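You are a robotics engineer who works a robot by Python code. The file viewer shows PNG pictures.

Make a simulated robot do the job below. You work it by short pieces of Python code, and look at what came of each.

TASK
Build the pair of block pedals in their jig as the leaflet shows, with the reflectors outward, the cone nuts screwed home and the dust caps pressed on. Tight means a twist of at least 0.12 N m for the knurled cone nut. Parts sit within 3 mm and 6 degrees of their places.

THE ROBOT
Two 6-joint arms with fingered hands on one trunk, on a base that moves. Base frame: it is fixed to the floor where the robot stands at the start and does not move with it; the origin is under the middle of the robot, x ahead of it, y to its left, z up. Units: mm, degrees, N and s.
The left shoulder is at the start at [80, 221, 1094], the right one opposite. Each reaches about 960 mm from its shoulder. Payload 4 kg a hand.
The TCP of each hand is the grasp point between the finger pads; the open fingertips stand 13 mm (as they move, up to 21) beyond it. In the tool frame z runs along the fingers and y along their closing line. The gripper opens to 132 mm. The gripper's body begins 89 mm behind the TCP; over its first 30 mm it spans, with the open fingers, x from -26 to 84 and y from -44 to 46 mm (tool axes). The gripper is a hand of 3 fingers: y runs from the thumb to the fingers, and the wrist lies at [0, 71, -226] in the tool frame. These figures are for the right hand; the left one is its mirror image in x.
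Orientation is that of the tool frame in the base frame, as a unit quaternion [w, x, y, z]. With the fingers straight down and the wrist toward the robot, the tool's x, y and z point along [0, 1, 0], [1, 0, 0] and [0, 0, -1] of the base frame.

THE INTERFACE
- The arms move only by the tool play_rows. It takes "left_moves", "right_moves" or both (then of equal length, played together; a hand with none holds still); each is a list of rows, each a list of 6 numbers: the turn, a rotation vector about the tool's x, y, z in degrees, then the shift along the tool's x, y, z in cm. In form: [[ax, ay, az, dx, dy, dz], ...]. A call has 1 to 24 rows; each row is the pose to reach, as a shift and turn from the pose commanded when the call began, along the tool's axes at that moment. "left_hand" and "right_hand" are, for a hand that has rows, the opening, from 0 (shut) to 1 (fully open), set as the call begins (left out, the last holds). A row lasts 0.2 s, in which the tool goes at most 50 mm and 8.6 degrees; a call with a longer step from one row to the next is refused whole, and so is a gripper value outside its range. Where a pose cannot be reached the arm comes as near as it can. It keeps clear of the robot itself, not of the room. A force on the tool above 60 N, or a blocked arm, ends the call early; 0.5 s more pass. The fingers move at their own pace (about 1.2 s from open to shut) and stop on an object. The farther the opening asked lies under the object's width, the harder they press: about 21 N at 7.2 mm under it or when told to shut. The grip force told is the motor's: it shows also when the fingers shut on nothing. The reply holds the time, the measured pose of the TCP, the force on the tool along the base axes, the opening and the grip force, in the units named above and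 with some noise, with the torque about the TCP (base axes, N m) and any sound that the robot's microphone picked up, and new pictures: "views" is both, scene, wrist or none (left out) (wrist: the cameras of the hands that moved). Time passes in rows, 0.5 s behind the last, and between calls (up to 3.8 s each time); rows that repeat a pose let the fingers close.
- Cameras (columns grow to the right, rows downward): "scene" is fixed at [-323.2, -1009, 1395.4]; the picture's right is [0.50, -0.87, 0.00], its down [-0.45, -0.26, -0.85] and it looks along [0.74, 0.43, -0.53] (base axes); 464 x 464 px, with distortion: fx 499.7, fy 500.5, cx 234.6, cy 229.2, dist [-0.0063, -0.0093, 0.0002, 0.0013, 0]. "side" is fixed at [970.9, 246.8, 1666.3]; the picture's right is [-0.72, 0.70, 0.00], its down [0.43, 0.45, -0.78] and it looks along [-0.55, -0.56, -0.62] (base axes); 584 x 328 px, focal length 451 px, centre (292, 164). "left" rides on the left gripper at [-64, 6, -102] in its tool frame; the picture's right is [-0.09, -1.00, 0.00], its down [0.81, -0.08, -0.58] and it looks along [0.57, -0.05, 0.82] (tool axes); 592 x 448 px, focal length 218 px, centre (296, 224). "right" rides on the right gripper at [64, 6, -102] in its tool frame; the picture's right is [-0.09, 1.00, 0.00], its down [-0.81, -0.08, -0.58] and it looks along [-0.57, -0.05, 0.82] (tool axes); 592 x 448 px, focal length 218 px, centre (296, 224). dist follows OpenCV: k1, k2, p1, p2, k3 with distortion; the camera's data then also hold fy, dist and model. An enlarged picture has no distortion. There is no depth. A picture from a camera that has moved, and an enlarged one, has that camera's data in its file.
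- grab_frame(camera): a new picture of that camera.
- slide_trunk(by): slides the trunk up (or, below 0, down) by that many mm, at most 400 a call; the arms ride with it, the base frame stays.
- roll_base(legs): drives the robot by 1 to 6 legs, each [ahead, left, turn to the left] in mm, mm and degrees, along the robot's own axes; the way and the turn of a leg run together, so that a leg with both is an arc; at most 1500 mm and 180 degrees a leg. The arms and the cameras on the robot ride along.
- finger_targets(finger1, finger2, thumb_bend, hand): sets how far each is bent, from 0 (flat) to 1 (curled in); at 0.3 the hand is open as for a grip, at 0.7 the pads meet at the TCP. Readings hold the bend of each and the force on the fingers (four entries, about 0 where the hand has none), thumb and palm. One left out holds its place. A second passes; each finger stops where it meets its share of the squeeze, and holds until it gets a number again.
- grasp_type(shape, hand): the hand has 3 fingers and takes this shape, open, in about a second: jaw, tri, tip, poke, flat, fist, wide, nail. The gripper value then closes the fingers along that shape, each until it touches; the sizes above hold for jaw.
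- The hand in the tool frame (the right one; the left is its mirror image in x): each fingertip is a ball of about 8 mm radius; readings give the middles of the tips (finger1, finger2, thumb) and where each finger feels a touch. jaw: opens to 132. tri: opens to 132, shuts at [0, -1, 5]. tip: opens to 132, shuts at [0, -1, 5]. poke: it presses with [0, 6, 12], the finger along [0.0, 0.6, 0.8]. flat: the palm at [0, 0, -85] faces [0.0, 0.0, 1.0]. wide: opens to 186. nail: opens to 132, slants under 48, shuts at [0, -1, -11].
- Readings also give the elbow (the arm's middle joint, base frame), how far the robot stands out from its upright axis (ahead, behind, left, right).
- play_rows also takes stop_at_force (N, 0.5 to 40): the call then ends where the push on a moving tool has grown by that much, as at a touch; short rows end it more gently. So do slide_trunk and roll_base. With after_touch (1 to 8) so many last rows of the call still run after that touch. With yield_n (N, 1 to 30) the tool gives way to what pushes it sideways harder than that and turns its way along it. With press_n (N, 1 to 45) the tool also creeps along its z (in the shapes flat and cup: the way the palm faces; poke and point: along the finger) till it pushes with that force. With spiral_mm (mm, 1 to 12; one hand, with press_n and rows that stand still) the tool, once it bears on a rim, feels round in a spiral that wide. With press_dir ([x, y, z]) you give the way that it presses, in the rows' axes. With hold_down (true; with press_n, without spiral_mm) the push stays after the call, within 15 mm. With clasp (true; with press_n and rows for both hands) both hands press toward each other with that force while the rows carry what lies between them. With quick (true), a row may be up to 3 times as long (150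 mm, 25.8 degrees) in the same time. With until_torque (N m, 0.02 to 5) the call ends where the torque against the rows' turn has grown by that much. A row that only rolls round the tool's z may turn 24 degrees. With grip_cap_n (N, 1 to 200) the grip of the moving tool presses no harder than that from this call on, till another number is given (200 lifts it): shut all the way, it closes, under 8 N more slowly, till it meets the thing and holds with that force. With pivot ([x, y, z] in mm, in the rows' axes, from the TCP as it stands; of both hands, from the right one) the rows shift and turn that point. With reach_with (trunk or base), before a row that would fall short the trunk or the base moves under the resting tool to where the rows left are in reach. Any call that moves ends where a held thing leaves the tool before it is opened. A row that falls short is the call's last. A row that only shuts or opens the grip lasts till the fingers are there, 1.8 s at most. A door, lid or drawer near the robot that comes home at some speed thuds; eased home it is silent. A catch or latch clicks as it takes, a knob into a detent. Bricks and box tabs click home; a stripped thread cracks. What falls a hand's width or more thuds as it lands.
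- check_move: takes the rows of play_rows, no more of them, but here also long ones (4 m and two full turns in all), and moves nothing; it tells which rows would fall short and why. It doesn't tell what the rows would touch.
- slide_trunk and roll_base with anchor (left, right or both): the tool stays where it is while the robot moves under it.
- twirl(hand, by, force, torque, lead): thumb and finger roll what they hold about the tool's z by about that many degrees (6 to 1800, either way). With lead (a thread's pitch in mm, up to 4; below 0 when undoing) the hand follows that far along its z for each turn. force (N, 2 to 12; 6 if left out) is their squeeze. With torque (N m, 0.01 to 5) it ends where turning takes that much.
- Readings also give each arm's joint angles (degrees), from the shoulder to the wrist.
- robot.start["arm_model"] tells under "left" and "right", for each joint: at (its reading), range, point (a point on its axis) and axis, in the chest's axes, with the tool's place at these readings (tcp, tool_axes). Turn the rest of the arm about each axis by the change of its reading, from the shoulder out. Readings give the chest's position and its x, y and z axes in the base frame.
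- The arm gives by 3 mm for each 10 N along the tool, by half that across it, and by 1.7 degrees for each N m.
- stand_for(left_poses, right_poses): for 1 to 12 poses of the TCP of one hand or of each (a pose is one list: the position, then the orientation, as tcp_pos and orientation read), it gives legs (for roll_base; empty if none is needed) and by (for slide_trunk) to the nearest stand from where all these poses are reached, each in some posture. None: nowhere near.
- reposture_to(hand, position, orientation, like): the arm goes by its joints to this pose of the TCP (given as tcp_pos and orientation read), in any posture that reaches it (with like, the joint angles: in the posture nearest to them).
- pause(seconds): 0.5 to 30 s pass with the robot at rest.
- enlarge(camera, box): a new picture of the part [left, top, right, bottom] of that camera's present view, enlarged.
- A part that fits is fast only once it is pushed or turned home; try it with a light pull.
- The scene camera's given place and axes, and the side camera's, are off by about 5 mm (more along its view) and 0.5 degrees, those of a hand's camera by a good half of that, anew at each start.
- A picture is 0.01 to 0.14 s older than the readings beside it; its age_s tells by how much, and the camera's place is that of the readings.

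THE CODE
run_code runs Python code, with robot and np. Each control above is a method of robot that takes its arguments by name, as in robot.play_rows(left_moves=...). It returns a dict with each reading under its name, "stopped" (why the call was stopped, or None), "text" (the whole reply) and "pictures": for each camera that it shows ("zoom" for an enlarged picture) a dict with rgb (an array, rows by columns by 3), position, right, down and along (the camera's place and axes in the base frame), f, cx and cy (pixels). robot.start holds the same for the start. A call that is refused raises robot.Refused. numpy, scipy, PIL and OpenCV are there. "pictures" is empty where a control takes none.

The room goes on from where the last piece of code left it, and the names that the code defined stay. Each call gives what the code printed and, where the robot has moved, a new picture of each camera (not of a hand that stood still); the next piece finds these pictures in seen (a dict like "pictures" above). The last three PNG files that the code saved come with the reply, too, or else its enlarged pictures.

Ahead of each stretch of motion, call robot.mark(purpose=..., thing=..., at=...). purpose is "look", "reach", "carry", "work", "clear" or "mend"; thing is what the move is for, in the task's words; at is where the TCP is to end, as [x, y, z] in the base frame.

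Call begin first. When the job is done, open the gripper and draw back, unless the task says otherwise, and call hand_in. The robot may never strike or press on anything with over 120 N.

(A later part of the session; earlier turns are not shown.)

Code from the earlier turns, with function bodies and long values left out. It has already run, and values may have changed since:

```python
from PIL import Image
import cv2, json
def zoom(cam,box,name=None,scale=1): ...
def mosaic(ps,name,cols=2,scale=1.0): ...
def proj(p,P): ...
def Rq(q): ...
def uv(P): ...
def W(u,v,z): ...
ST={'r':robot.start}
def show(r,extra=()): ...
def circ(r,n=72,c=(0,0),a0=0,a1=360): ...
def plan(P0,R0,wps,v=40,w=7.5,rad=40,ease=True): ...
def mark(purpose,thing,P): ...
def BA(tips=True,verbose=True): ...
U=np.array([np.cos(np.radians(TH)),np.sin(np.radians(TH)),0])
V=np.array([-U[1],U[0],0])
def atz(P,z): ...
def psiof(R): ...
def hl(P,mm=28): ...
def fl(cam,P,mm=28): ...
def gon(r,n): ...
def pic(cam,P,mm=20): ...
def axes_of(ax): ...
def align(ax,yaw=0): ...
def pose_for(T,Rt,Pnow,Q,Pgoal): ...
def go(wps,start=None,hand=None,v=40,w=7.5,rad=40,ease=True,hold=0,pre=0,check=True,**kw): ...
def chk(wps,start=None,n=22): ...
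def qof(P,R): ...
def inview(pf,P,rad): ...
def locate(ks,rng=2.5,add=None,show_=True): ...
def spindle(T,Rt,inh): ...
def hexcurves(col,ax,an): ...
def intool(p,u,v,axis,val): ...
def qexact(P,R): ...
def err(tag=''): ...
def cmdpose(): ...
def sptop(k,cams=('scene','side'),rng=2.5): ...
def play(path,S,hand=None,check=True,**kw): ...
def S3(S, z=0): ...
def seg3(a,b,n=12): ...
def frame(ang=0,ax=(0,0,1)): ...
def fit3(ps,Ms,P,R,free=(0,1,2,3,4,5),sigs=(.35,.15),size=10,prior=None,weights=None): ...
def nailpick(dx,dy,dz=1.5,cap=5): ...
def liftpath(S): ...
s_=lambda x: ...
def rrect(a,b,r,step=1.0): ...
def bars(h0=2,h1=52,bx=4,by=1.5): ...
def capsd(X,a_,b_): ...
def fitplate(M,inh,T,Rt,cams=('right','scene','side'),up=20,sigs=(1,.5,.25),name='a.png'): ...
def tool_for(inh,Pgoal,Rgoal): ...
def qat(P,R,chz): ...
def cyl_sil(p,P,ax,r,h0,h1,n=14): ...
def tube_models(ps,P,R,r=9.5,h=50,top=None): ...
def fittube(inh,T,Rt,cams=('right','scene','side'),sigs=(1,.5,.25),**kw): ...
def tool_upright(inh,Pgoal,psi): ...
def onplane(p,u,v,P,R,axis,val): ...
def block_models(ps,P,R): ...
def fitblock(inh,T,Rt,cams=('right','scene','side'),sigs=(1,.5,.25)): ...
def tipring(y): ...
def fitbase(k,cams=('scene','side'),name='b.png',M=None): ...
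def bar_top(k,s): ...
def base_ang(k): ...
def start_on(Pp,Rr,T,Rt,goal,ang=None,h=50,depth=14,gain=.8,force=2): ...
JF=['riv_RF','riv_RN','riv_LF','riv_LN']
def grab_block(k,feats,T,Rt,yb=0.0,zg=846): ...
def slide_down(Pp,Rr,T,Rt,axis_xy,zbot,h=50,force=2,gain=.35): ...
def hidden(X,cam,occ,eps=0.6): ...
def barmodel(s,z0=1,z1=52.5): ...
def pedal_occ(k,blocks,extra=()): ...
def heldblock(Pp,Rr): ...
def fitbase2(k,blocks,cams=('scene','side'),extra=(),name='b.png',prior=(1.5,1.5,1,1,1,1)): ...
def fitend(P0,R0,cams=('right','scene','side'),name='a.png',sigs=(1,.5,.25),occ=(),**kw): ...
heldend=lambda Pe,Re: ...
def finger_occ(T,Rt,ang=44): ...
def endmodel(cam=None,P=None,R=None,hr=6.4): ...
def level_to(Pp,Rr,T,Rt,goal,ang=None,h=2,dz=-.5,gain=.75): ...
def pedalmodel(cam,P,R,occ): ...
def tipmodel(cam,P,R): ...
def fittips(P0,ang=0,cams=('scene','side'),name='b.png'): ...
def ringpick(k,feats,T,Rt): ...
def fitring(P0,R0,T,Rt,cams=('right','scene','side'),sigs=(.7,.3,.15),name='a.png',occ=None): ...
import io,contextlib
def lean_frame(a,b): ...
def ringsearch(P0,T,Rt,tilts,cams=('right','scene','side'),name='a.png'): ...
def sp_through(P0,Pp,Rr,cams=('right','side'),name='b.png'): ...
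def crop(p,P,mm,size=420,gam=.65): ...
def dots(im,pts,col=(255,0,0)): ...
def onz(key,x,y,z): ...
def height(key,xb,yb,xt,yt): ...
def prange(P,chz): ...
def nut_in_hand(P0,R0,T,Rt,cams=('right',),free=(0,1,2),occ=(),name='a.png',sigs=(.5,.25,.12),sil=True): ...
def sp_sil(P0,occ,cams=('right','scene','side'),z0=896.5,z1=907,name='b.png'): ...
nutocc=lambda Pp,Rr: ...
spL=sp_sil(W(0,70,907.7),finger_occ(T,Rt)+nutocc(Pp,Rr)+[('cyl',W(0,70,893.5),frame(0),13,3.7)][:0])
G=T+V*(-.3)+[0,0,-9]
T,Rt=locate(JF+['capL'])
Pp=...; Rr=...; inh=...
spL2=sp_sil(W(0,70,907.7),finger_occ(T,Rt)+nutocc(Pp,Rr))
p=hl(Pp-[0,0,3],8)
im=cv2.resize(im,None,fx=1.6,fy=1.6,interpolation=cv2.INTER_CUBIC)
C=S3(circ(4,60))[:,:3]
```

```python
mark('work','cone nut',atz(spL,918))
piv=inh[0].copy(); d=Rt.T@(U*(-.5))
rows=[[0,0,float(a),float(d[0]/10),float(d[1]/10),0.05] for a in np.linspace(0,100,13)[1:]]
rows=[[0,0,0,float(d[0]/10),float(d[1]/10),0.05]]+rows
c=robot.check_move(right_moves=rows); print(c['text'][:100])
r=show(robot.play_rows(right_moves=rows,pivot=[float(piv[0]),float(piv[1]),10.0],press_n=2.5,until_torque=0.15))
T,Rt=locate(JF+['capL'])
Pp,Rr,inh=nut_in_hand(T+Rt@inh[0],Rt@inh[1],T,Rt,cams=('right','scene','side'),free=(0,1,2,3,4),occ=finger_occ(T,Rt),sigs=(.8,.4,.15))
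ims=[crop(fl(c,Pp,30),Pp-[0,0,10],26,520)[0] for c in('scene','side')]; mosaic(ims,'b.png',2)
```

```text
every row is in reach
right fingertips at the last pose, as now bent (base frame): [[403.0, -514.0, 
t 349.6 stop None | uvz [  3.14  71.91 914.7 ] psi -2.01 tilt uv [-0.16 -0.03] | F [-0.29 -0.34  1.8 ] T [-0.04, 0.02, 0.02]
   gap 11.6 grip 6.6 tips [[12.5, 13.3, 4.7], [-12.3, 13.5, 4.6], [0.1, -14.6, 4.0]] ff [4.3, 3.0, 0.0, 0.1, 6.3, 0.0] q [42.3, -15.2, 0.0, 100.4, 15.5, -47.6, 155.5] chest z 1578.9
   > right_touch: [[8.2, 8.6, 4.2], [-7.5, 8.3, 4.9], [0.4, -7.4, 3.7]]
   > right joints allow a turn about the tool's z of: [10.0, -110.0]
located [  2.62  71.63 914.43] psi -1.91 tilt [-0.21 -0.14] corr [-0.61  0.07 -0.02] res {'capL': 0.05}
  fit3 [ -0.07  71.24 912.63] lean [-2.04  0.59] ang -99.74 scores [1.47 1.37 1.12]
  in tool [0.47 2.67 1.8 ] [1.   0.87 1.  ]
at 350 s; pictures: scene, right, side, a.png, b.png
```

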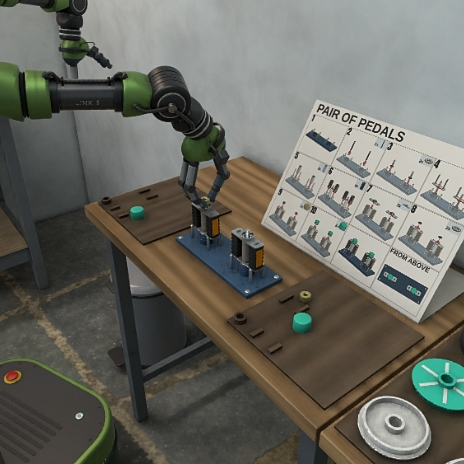

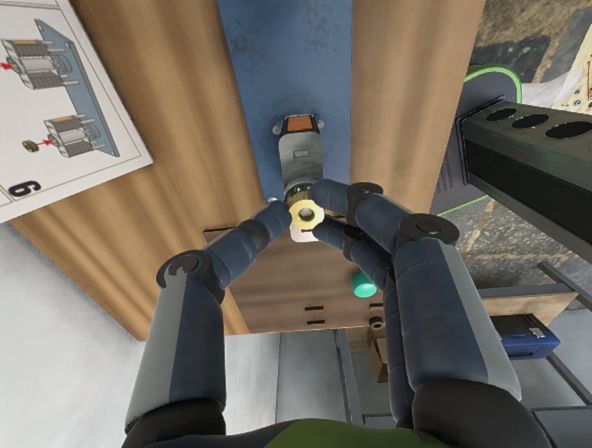

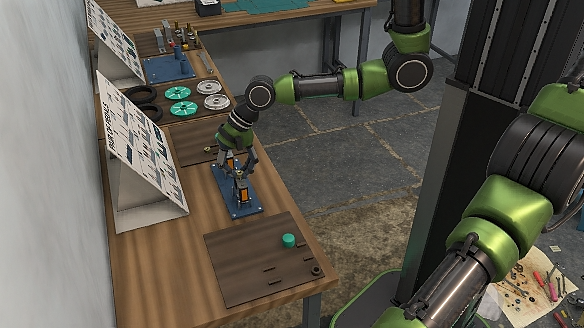

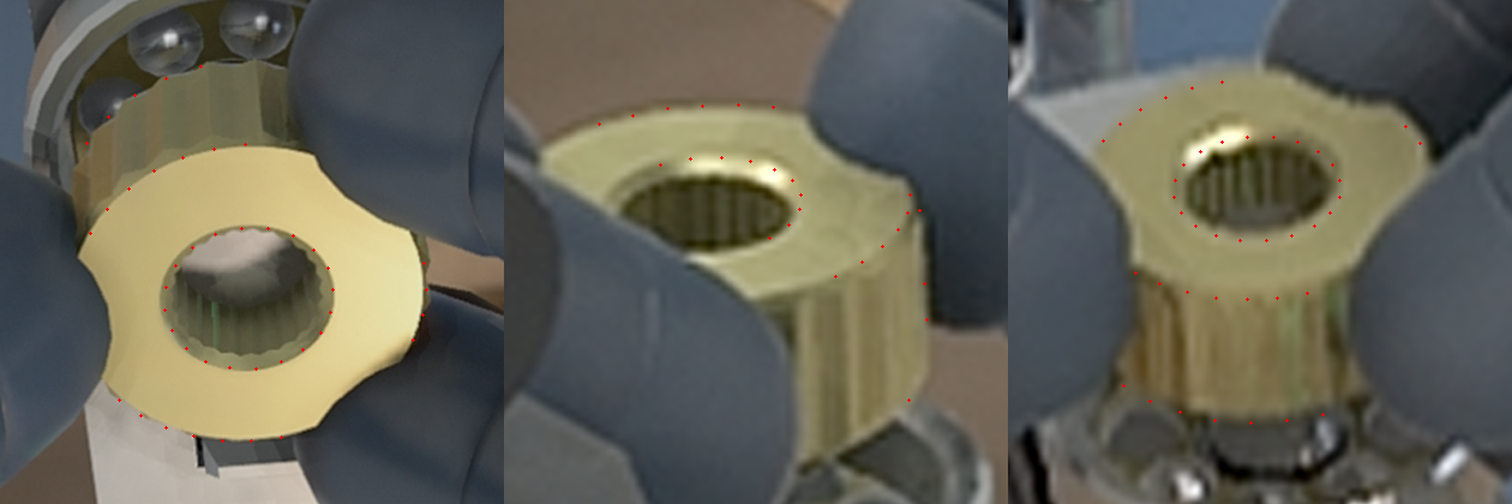

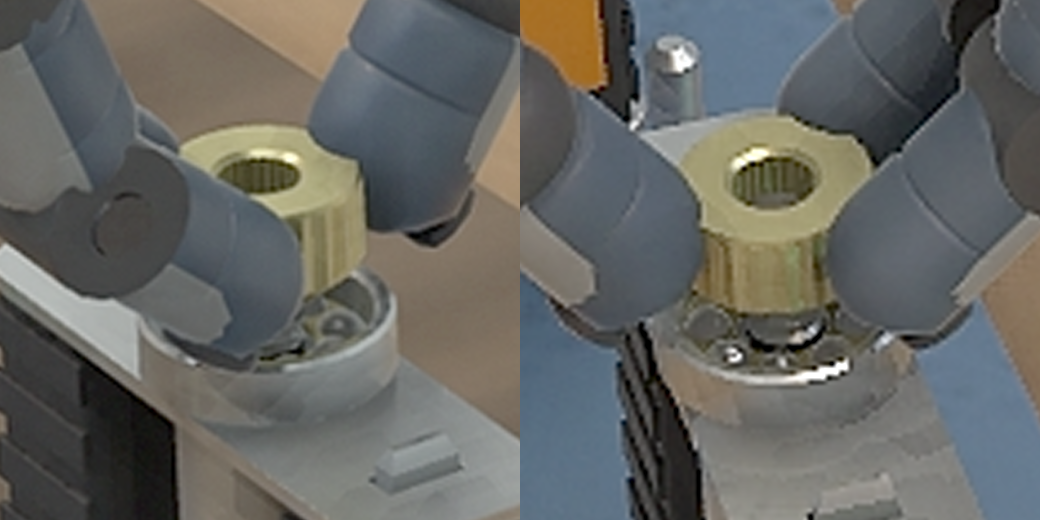

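```python
Pc,Rc=err()
AX=W(0,70,0)
def rollrows(shift,a,n,first=1):
    s=[float(x/10) for x in shift]
    k=np.arange(n)+.5; sp=np.minimum(1,np.minimum(k/1.0,(n-k)/1.0)); an=np.cumsum(sp)/sp.sum()*a
    return [[0,0,0]+s]*first+[[0,0,float(x)]+s for x in an]
def back(psi1,ax,z,hand=0.2,n=6):
    Pc,Rc=cmdpose(); sh=Rc.T@(atz(ax,z)-Pc); a=-(psi1-psiof(Rc))
    rows=rollrows(sh,a,n); c=robot.check_move(right_moves=rows); assert 'every row is in reach' in c['text'],c['text']
    return show(robot.play_rows(right_moves=rows,right_hand=hand))
r=back(103,AX,914.3)
T,Rt=locate(JF+['capL'])
Pp,Rr,inh=nut_in_hand(W(0,70,912.6),frame(0),T,Rt,cams=('right','scene','side'),free=(0,1,2,3,4),occ=finger_occ(T,Rt),sigs=(.8,.4,.15))
Pc,Rc=err()
```

```text
cmd [  3.09  70.43 913.1 ] psi -2.00 tilt [-0.01  0.01] | err uvz [-0.47  1.2   1.33] dq [-0.35 -0.08  0.34 -0.51 -0.31  0.49]
t 351.5 stop None | uvz [ -0.2   70.31 914.5 ] psi 103.12 tilt uv [0.   0.36] | F [ 0.54  0.01 -0.2 ] T [-0.05, 0.04, -0.01]
   gap 26.5 grip 0.0 tips [[11.5, 21.3, 5.2], [-12.0, 21.1, 4.5], [0.5, -21.7, 4.4]] ff [0.0, 0.0, 0.0, 0.0, 0.0, 0.1] q [48.5, 0.7, 0.0, 85.0, 32.5, -110.3, 55.6] chest z 1579.7
   > right joints allow a turn about the tool's z of: [110.0, -10.0]
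located [ -0.52  70.91 914.5 ] psi 103.04 tilt [0.04 0.17] corr [-0.13  0.8   0.06] res {'riv_RF': 0.13, 'riv_LF': 0.62, 'capL': 0.18}
  fit3 [ -0.44  70.71 912.62] lean [-1.02  0.37] ang 0.00 scores [1.47 1.18 0.99]
  in tool [0.03 0.22 1.88] [1 1 1]
cmd [  0.13  70.24 914.7 ] psi 103.02 tilt [-0.02 -0.  ] | err uvz [-0.65  0.67 -0.2 ] dq [ 0.06 -0.11  0.06  0.14 -0.02 -0.1 ]
at 351 s; pictures: scene, right, side, a.png
```

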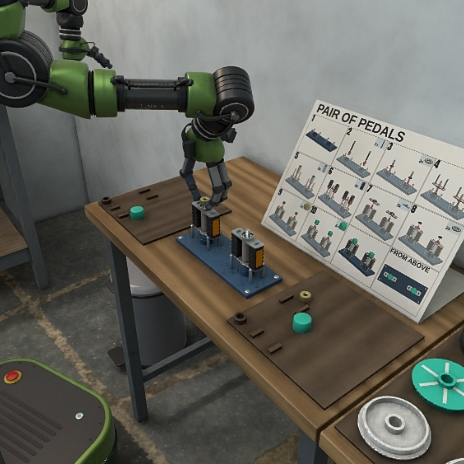

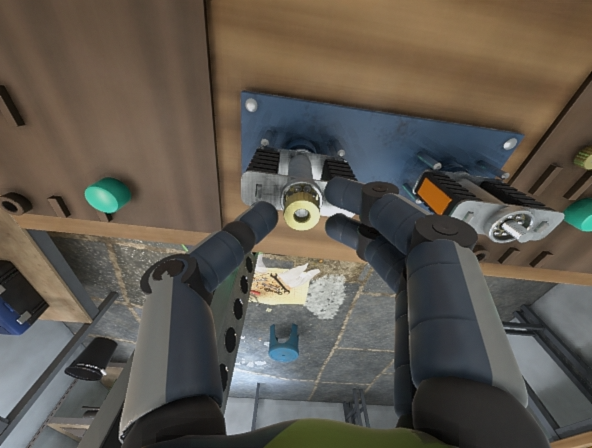

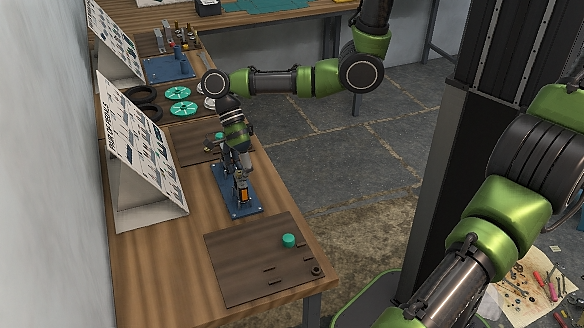

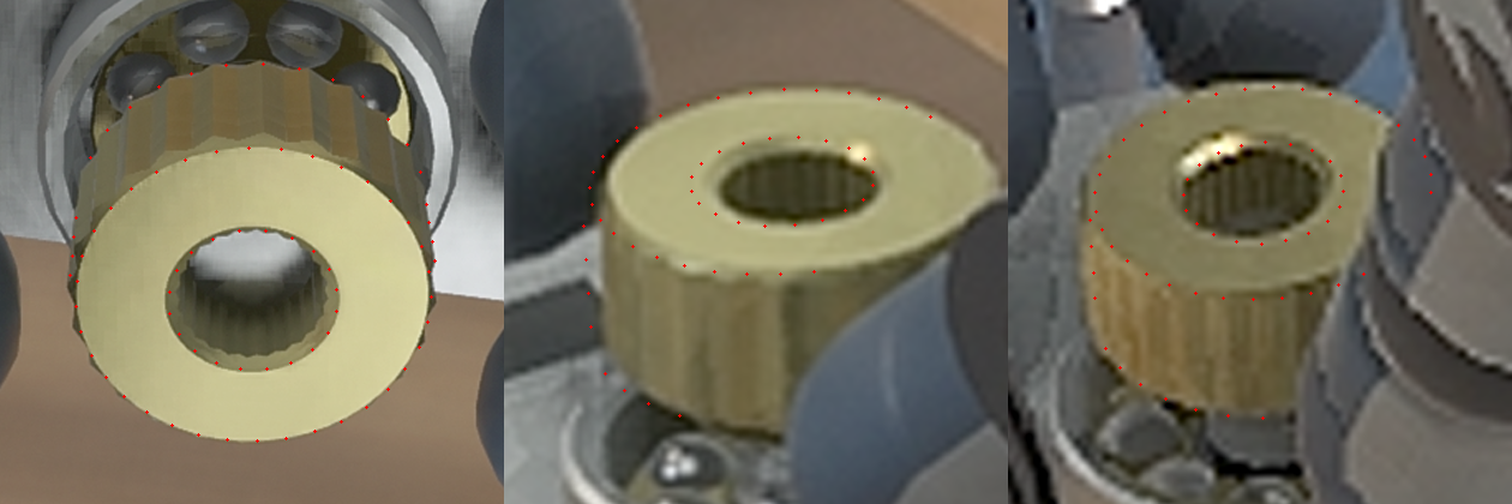

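```python
def stroke(a,cap=8,tq=0.15,press=1.5,n=7,dz=0,first=2):
    rows=rollrows([0,0,0],a,n,first)
    if dz:
        for x in rows: x[5]=float(dz/10*x[2]/a)
    c=robot.check_move(right_moves=rows); assert 'every row is in reach' in c['text'],c['text']
    kw=dict(press_n=press) if press else {}
    return show(robot.play_rows(right_moves=rows,right_hand=0.0,grip_cap_n=cap,until_torque=tq,**kw))
def nutz(P0,cams=('scene','side')):
    T,Rt=locate(JF+['capL','capR'],show_=False)
    Pp,Rr,_=nut_in_hand(P0,frame(0),T,Rt,cams=cams,free=(0,1,2),occ=finger_occ(T,Rt),sigs=(.8,.4,.15)); return Pp
P1=nutz(W(0,70,912.6))
r=stroke(108)
P2=nutz(P1-[0,0,.5])
```

```text
fit3 [  0.09  69.94 912.81] lean [0. 0.] ang 0.00 scores [1.54 1.22]
  in tool [0.37 1.1  1.69] [1 1]
t 355.2 stop None | uvz [  0.65  70.34 913.2 ] psi -5.10 tilt uv [-0.16 -0.02] | F [ 0.02 -0.32  1.9 ] T [0.0, 0.01, 0.02]
   gap 12.5 grip 8.2 tips [[13.0, 13.0, 5.0], [-12.0, 13.1, 4.8], [0.2, -12.9, 3.2]] ff [5.4, 3.1, 0.0, 0.0, 6.4, 0.1] q [41.9, -15.5, 0.0, 100.6, 12.6, -46.7, 160.4] chest z 1577.4
   > right_touch: [[8.2, 9.5, 5.1], [-7.5, 9.5, 4.1], [-1.4, -7.9, 3.9]]
   > right joints allow a turn about the tool's z of: [0.0, -120.0]
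  fit3 [ -2.71  70.89 912.76] lean [0. 0.] ang 0.00 scores [1.49 1.41]
  in tool [-0.2   3.04  0.83] [1 1]
at 355 s; pictures: scene, right, side, a.png
```

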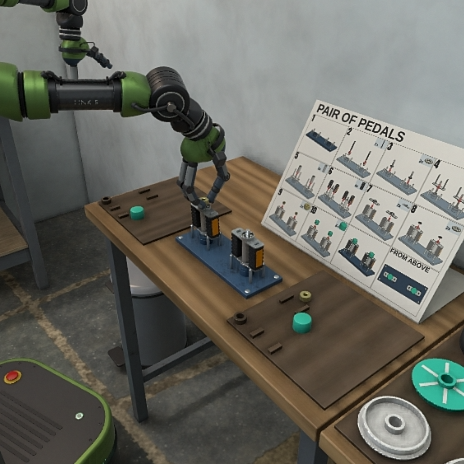

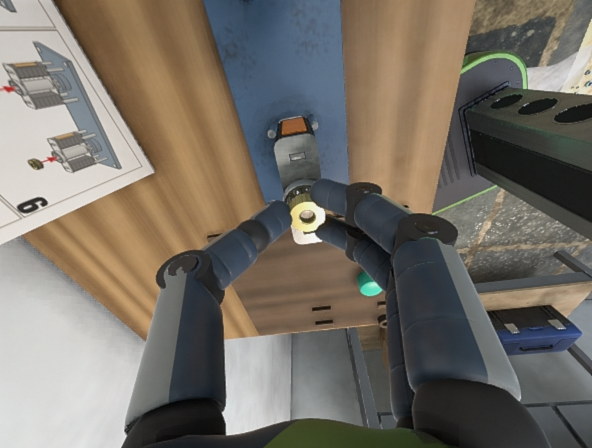

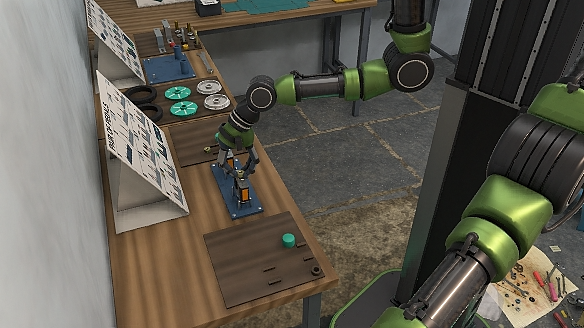

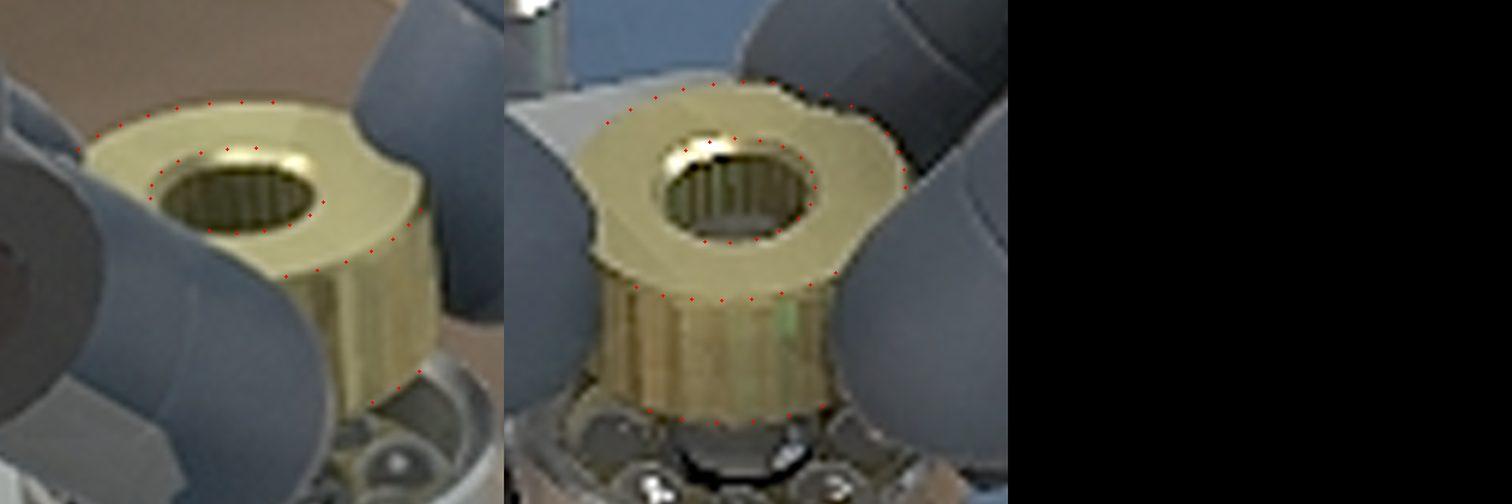

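```python
a=zoom('scene',[300,105,378,183]); b=zoom('scene',[262,188,340,266])
ims=[crop(fl(c,W(0,70,835),40),W(0,70,832),36,600)[0] for c in('scene','side')]+[crop(fl('scene',W(0,-70,835),40),W(0,-70,832),36,600)[0]]
mosaic([a,b],'a.png',2,1.7); mosaic(ims,'b.png',3)
```

```text
at 355 s; pictures: a.png, b.png
```

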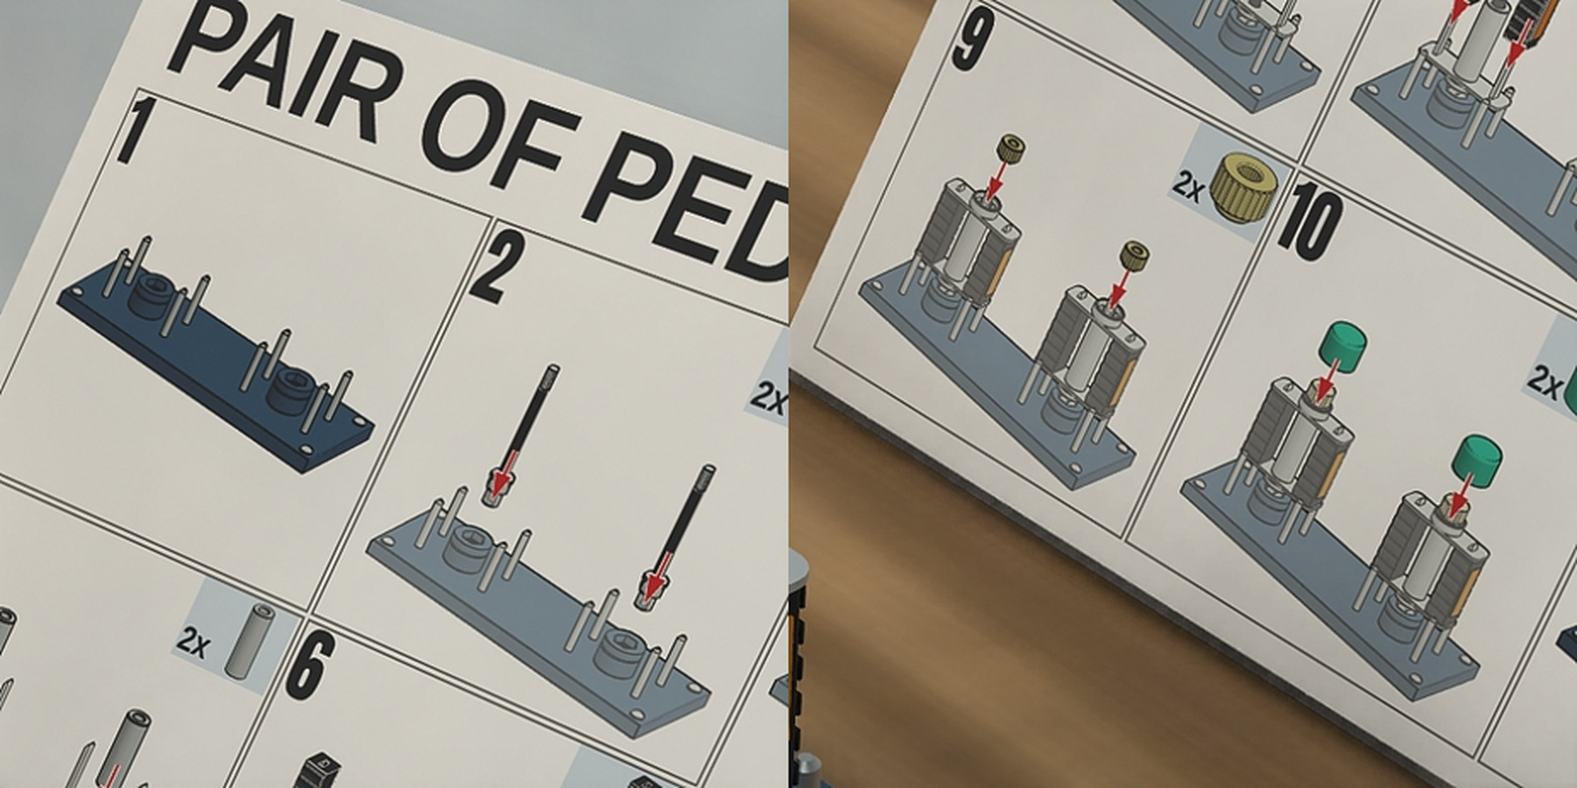

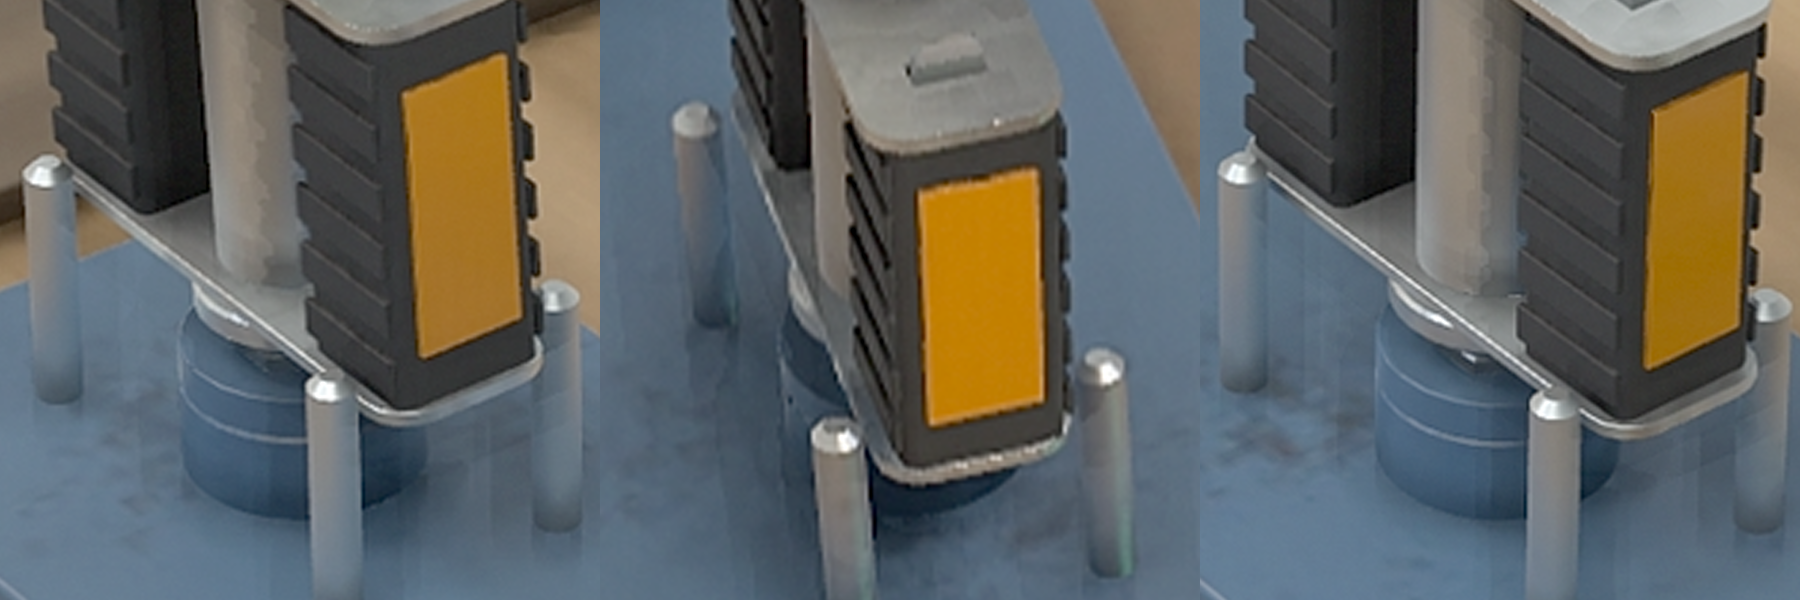

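```python
PIV=np.array([0.2,2.7,0.])
def back(psi1,ax,z,hand=0.2,n=6):
    Pc,Rc=cmdpose(); sh=Rc.T@(atz(ax,z)-(Pc+Rc@PIV)); a=-(psi1-psiof(Rc))
    rows=rollrows(sh,a,n); c=robot.check_move(right_moves=rows); assert 'every row is in reach' in c['text'],c['text']
    return show(robot.play_rows(right_moves=rows,right_hand=hand,pivot=PIV.tolist()))
def stroke(a,cap=8,tq=0.15,press=1.5,n=7,dz=0,first=2):
    rows=rollrows([0,0,0],a,n,first)
    if dz:
        for x in rows: x[5]=float(dz/10*x[2]/a)
    c=robot.check_move(right_moves=rows); assert 'every row is in reach' in c['text'],c['text']
    kw=dict(press_n=press) if press else {}
    return show(robot.play_rows(right_moves=rows,right_hand=0.0,grip_cap_n=cap,until_torque=tq,pivot=PIV.tolist(),**kw))
AX=W(0.1,69.6,0)
try:
    r=back(103,AX,914.0)
    P3=nutz(W(0,70,912.5))
except robot.Refused as e: print('refused',e)
```

```text
t 357.1 stop None | uvz [ -0.72  72.58 914.1 ] psi 103.24 tilt uv [0. 0.] | F [0.49 0.64 0.4 ] T [0.04, 0.0, 0.01]
   gap 26.5 grip 0.1 tips [[12.0, 20.4, 5.1], [-11.8, 21.4, 4.7], [0.5, -22.6, 4.0]] ff [0.0, 0.0, 0.0, 0.0, 0.0, 0.0] q [48.0, 0.4, 0.0, 85.4, 32.4, -110.0, 56.1] chest z 1579.0
   > right joints allow a turn about the tool's z of: [110.0, -10.0]
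  fit3 [  0.15  70.11 912.56] lean [0. 0.] ang 0.00 scores [1.39 1.26]
  in tool [0.59 3.16 1.93] [1 1]
at 357 s; pictures: scene, right, side, a.png
```

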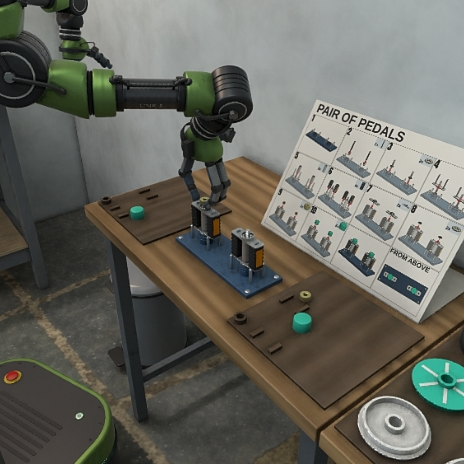

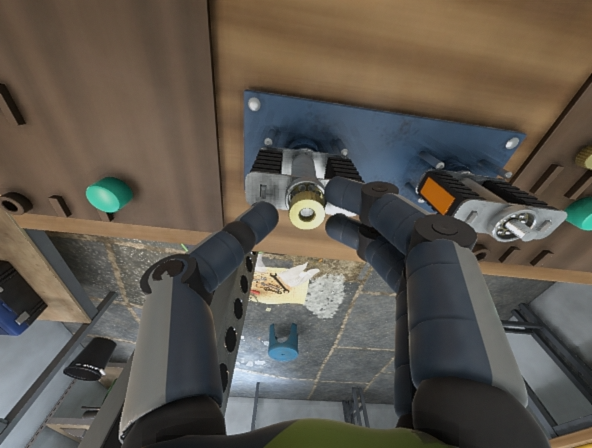

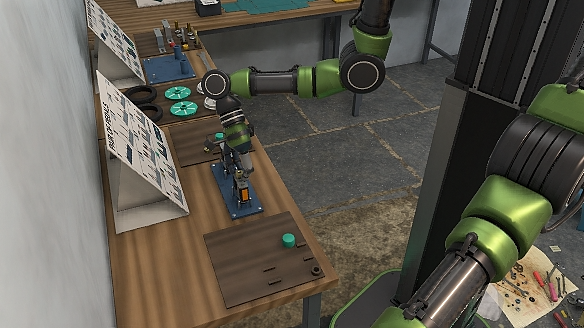

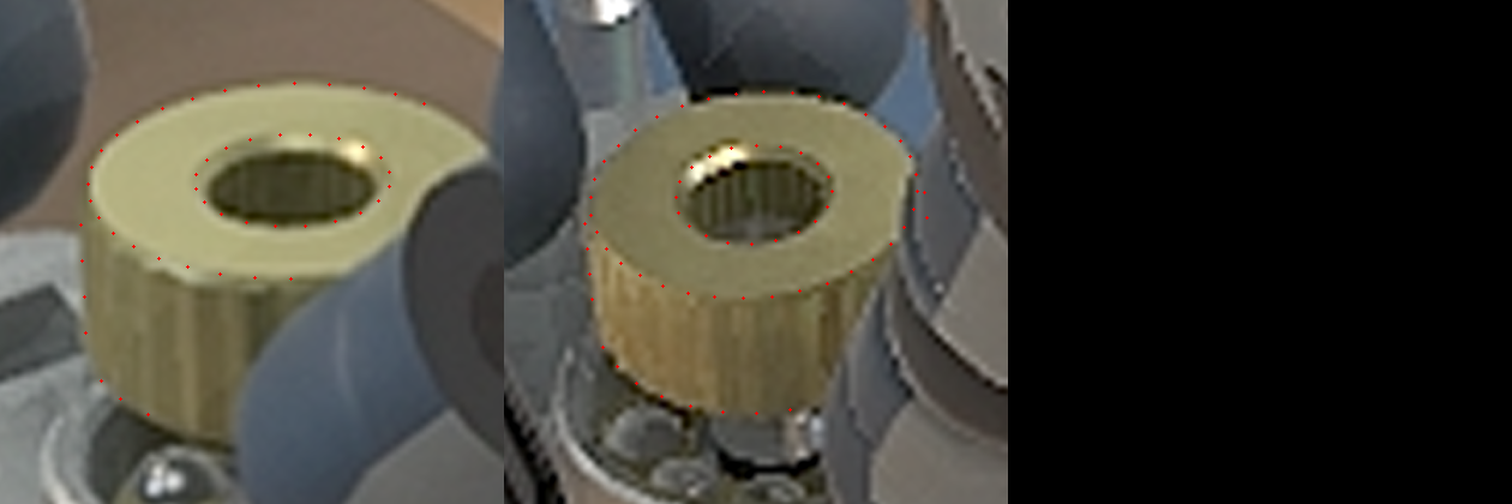

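```python
def brief(r):
    P=np.array(r['right_tcp_pos']); R=Rq(r['right_orientation'])
    return 't %.1f stop %s uvz %s psi %.1f F %s T %s ff %s touch %s'%(r['time_s'],r['stopped'],uv(P),psiof(R),r['right_wrist_force'],r['right_wrist_torque'],np.array(r['right_finger forces'])[[0,1,4]],r.get('right_touch'))
def quiet(f,*a,**k):
    with contextlib.redirect_stdout(io.StringIO()): return f(*a,**k)
def cycle(Pn,ax,hi=103,a=108,cap=8,tq=.15,zmin=910.6,press=0,pitch=1.0):
    r=quiet(stroke,a,cap=cap,tq=tq,press=press,first=1,dz=0 if press else pitch*a/360); print('turn',brief(r))
    if r['stopped']: return None,r
    z=max(Pn[2]-pitch*a/360+1.5,zmin)
    r=quiet(back,hi,ax,z); Pn=quiet(nutz,Pn-[0,0,pitch*a/360]); print('   back z %.1f F'%r['right_tcp_pos'][2],r['right_wrist_force'],'nut',uv(Pn))
    return Pn,r
Pn=P3; NZ=[P1[2],P3[2]]
for i in range(3):
    Pq,r=cycle(Pn,AX,press=1.5)
    if Pq is None: break
    Pn=Pq; NZ.append(Pn[2])
print(np.round(NZ,2))
```

```text
turn t 360.7 stop None uvz [  2.85  71.04 913.3 ] psi -5.1 F [-1.2, -0.2, 1.0] T [-0.03, 0.05, -0.02] ff [5.3 3.3 6.3] touch [[7.9, 7.3, 4.6], [-7.3, 10.3, 4.8], [-1.0, -6.8, 2.8]]
   back z 913.4 F [-1.2, -0.1, 0.4] nut [ -0.03  70.14 912.34]
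turn t 366.0 stop None uvz [  4.08  68.08 911.5 ] psi -5.1 F [0.2, 1.0, 1.1] T [0.03, 0.03, 0.02] ff [6.  4.4 7.7] touch [[8.1, 8.9, 5.0], [-6.2, 9.7, 5.0], [-0.7, -6.3, 3.3]]
   back z 913.0 F [-0.1, -0.2, 0.6] nut [  0.16  70.11 912.05]
turn t 371.5 stop None uvz [  3.73  70.75 909.8 ] psi -5.3 F [-1.1, -0.3, 1.5] T [0.02, 0.01, 0.01] ff [2.  6.  5.4] touch [[7.2, 6.1, 12.0], [-9.2, 11.4, 5.4], [-2.7, -8.5, 3.5]]
   back z 913.1 F [0.7, -0.2, 0.8] nut [  0.13  69.88 911.87]
[912.81 912.56 912.34 912.05 911.87]
at 373 s; pictures: scene, side, a.png
```

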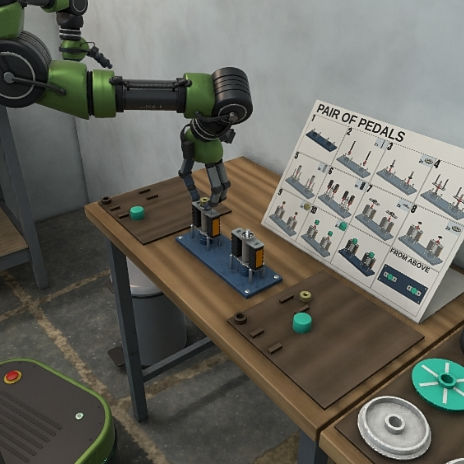

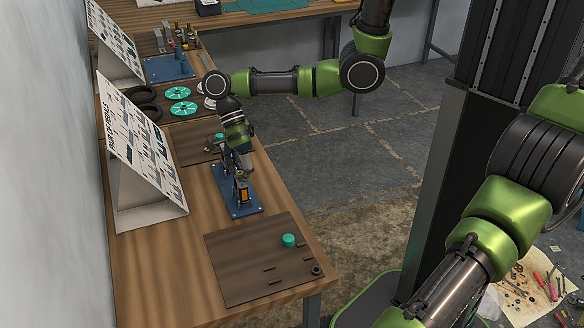

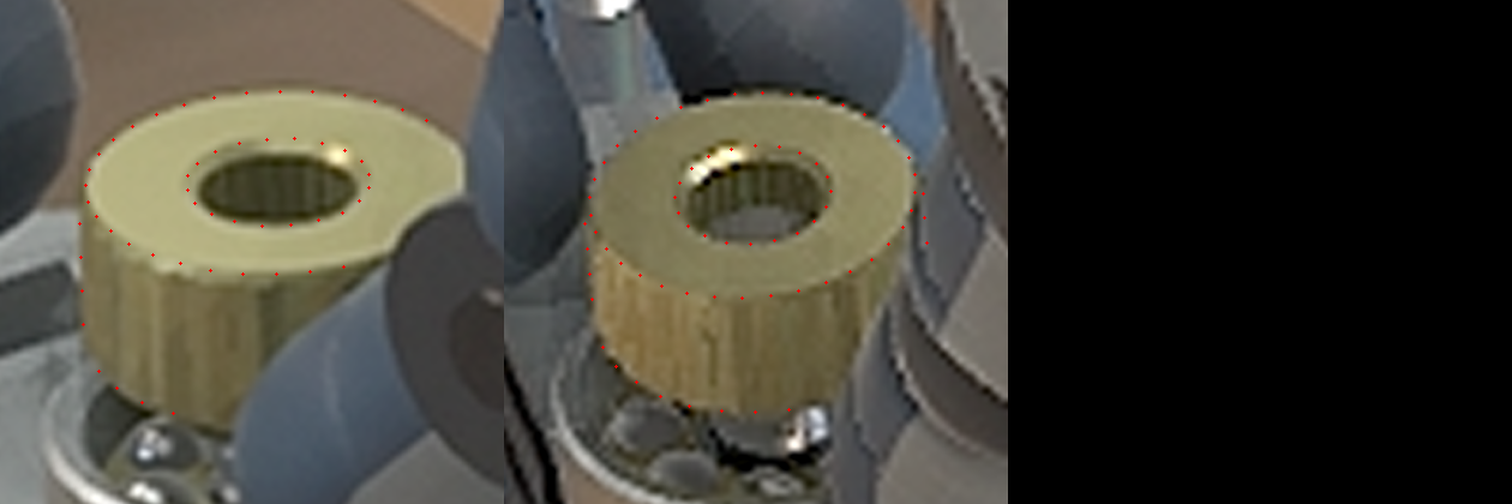

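```python
for i in range(6):
    Pq,r=cycle(Pn,AX,zmin=911.2,pitch=.8)
    if Pq is None: break
    Pn=Pq; NZ.append(Pn[2])
    if NZ[-3]-NZ[-1]<0.15: print('no advance'); break
print(np.round(NZ,2))
```

```text
turn t 376.2 stop None uvz [  3.96  70.2  913.3 ] psi -5.1 F [-0.8, -0.5, 0.8] T [-0.04, 0.0, 0.01] ff [6.6 4.2 7.8] touch [[7.2, 9.2, 6.4], [-8.0, 6.1, 4.6], [0.4, -8.2, 4.2]]
   back z 913.3 F [0.2, -0.4, 0.1] nut [  0.13  69.94 911.61]
turn t 381.5 stop None uvz [  2.34  70.71 912.7 ] psi -5.1 F [-0.1, 0.7, 0.0] T [0.01, -0.02, -0.02] ff [5.4 3.4 6.9] touch [[8.0, 8.9, 4.9], [-7.3, 7.9, 4.7], [-0.2, -6.3, 3.3]]
   back z 914.0 F [-0.5, -0.3, -0.4] nut [  0.09  69.95 911.32]
turn t 386.8 stop None uvz [  3.21  70.43 911.8 ] psi -5.1 F [-1.2, -0.1, 0.4] T [0.03, 0.05, 0.06] ff [5.9 3.4 5.8] touch [[8.5, 8.4, 5.7], [-6.9, 9.2, 4.4], [-0.8, -6.7, 3.2]]
   back z 913.7 F [0.4, 0.0, 0.3] nut [  0.05  69.85 911.12]
turn t 392.9 stop None uvz [  4.47  71.06 913.5 ] psi -5.1 F [0.1, 0.5, -0.1] T [0.02, 0.0, 0.01] ff [3.9 2.7 4. ] touch [[8.1, 9.2, 4.8], [-6.8, 7.8, 5.1], [-0.8, -8.1, 3.6]]
   back z 913.8 F [-0.8, 0.0, 0.5] nut [  0.07  69.87 910.88]
turn t 398.3 stop None uvz [  3.71  69.77 912.7 ] psi -4.9 F [-1.2, 0.3, 0.3] T [0.02, 0.04, 0.06] ff [6.9 3.6 6.2] touch [[8.4, 9.2, 7.5], [-7.2, 9.4, 5.3], [-1.0, -7.7, 4.4]]
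   back z 913.2 F [0.2, -0.1, -0.3] nut [  0.04  69.88 910.58]
turn t 403.6 stop None uvz [  2.    71.01 913.  ] psi -5.1 F [-1.4, -0.4, -0.7] T [0.0, 0.0, 0.01] ff [4.  2.6 4.2] touch [[8.0, 8.1, 5.8], [-7.2, 8.8, 4.2], [-0.6, -8.2, 3.9]]
   back z 912.5 F [0.3, -0.6, 0.3] nut [  0.03  69.88 910.37]
[912.81 912.56 912.34 912.05 911.87 911.61 911.32 911.12 910.88 910.58 910.37]
at 406 s; pictures: scene, side, a.png
```

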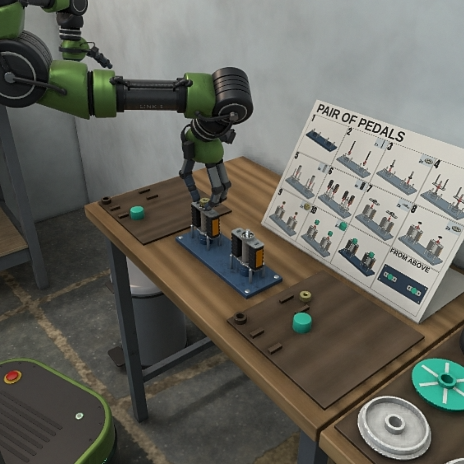

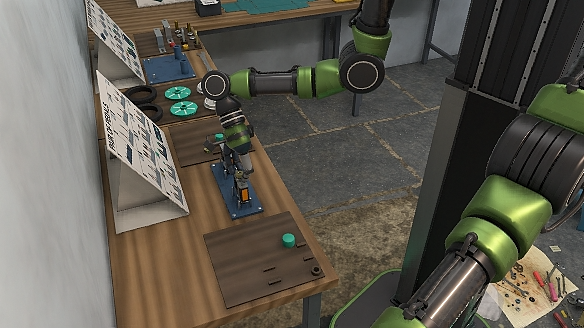

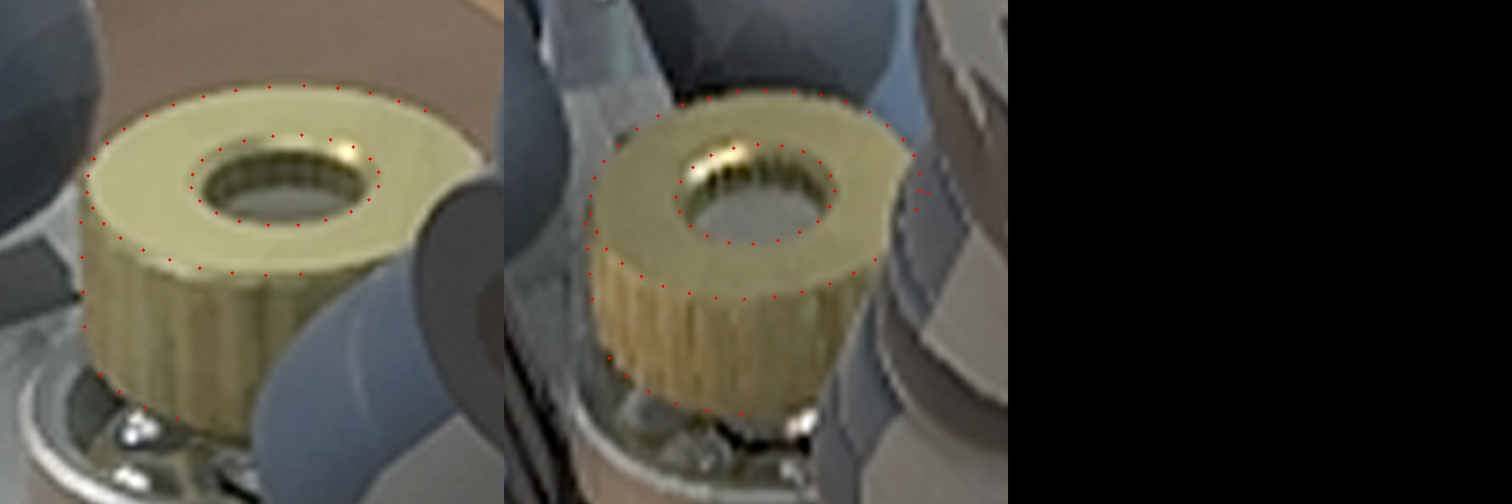

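```python
for i in range(7):
    Pq,r=cycle(Pn,AX,zmin=910.9,pitch=.8,cap=12,tq=.12)
    if Pq is None: break
    Pn=Pq; NZ.append(Pn[2])
    if NZ[-2]-NZ[-1]<0.08: print('no advance'); break
print(np.round(NZ,2))
```

```text
turn t 408.8 stop None uvz [  4.46  69.   910.5 ] psi -5.1 F [-1.2, 0.2, 0.1] T [0.02, 0.05, 0.05] ff [7.3 6.6 8.5] touch [[7.8, 7.6, 6.4], [-7.8, 11.5, 7.2], [-1.3, -7.3, 2.9]]
   back z 909.6 F [-1.1, 0.1, -0.1] nut [  0.1   69.86 910.09]
turn t 414.4 stop None uvz [  3.41  70.73 910.9 ] psi -4.8 F [-0.9, 0.2, 0.2] T [0.04, 0.07, 0.04] ff [2.3 7.8 6.6] touch [[7.8, 5.1, 12.0], [-8.8, 10.6, 7.3], [-3.1, -6.5, 3.1]]
   back z 911.3 F [-1.4, 0.4, -0.1] nut [  0.1   69.88 909.9 ]
turn t 420.8 stop None uvz [  2.45  70.44 911.8 ] psi -4.9 F [-0.8, 0.6, -0.5] T [0.03, 0.06, 0.03] ff [1.2 9.  8.8] touch [[4.7, 4.2, 3.0], [-8.2, 11.0, 5.9], [-3.3, -6.8, 3.6]]
   back z 910.4 F [0.0, -0.3, -0.9] nut [  0.13  69.93 909.66]
turn t 426.6 stop None uvz [  3.77  69.36 911.8 ] psi -4.8 F [-0.8, -0.6, 0.9] T [-0.03, 0.06, 0.03] ff [ 5.6 11.8  6.6] touch [[7.1, 4.2, 10.9], [-9.7, 15.0, 8.8], [-1.9, -3.1, 4.1]]
   back z 910.3 F [0.5, 1.2, -0.2] nut [  0.02  69.86 909.41]
turn t 432.5 stop None uvz [  3.5   70.01 911.2 ] psi -5.2 F [0.3, -0.6, -0.6] T [0.0, 0.01, 0.02] ff [0.1 7.4 7.3] touch [None, [-8.9, 11.7, 6.3], [-3.3, -7.0, 3.0]]
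   back z 910.3 F [0.1, -0.4, -0.7] nut [  0.12  70.28 908.93]
turn t 437.9 stop stopped in row 7 (right hand): the torque grew by the amount asked; the commanded pose is now the measured one uvz [  4.8   70.01 911.3 ] psi 17.8 F [-0.5, -1.3, 1.0] T [0.05, 0.08, 0.05] ff [ 3.7 12.1  9.9] touch [[5.8, 6.8, 10.9], [-8.3, 14.5, 7.5], [-0.9, -5.8, 3.4]]
[912.81 912.56 912.34 912.05 911.87 911.61 911.32 911.12 910.88 910.58 910.37 910.09 909.9  909.66 909.41 908.93]
at 438 s; pictures: scene, right, side, a.png
```

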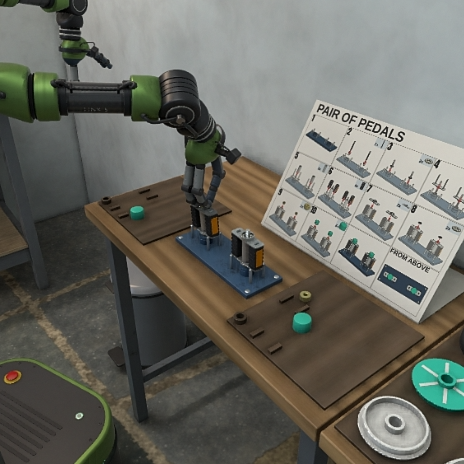

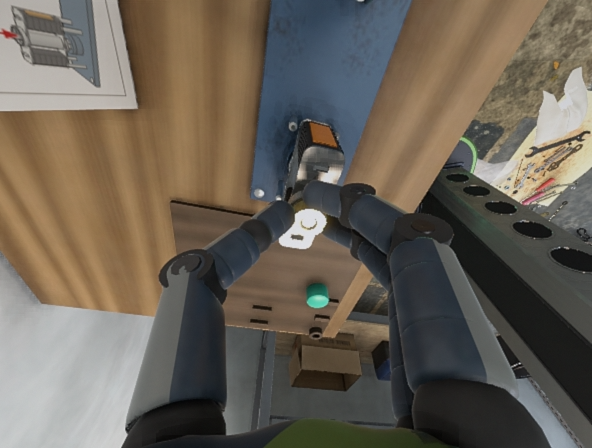

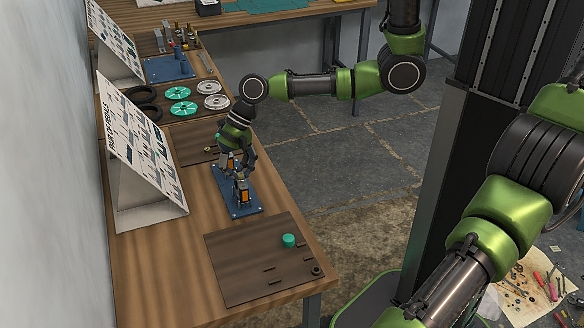

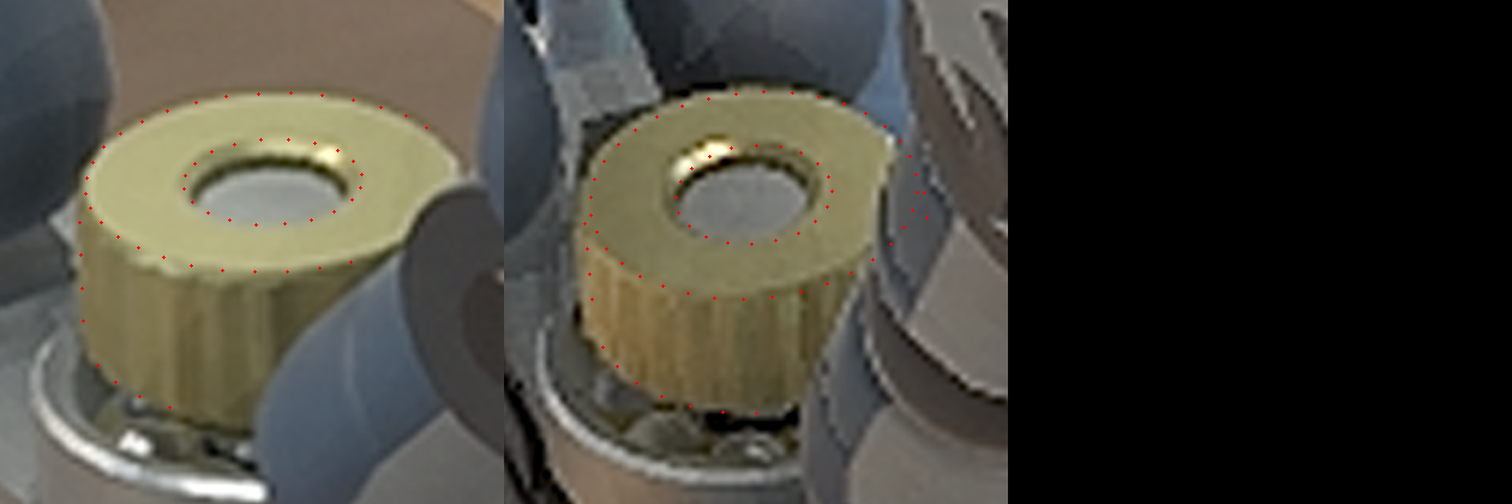

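```python
show(ST['r'])
T,Rt=locate(JF+['capL','capR'])
Pp,Rr,inh=nut_in_hand(W(0,70,909),frame(0),T,Rt,cams=('right','scene','side'),free=(0,1,2,3,4),occ=finger_occ(T,Rt),sigs=(1.2,.6,.2))
ims=[crop(pic(c,W(0,70,903),34),W(0,70,903),30,560)[0] for c in('right','scene','side')]; mosaic(ims,'b.png',3)
Pc,Rc=err()
```

```text
t 437.9 stop stopped in row 7 (right hand): the torque grew by the amount asked; the commanded pose is now the measured one | uvz [  4.8   70.01 911.3 ] psi 17.77 tilt uv [-0.06  0.15] | F [ 0.04 -1.39  1.  ] T [0.05, 0.08, 0.05]
   gap 10.5 grip 12.0 tips [[11.1, 8.5, 4.4], [-11.5, 18.0, 6.5], [-0.4, -12.1, 3.6]] ff [3.7, 12.1, 0.0, 0.0, 9.9, 0.1] q [46.9, -13.0, 0.0, 98.0, 31.2, -57.2, 127.3] chest z 1579.8
   > right_touch: [[5.8, 6.8, 10.9], [-8.3, 14.5, 7.5], [-0.9, -5.8, 3.4]]
   > right joints allow a turn about the tool's z of: [30.0, -100.0]
   > stopped in row 7 (right hand): the torque grew by the amount asked; the commanded pose is now the measured one
located [  4.36  70.34 910.65] psi 17.82 tilt [-0.12  0.3 ] corr [-0.43  0.41 -0.79] res {'riv_LF': 0.3, 'capL': 0.2}
  fit3 [  0.73  69.29 911.41] lean [37.37 10.74] ang -5.34 scores [1.22 0.21 0.59]
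  in tool [-0.11  3.77 -0.76] [1. 0. 1.]
cmd [  3.93  69.59 910.84] psi 17.67 tilt [0.01 0.27] | err uvz [ 0.43  0.75 -0.19] dq [-0.17  0.11 -0.1  -0.08 -0.11  0.1 ]
at 438 s; pictures: scene, side, a.png, b.png
```

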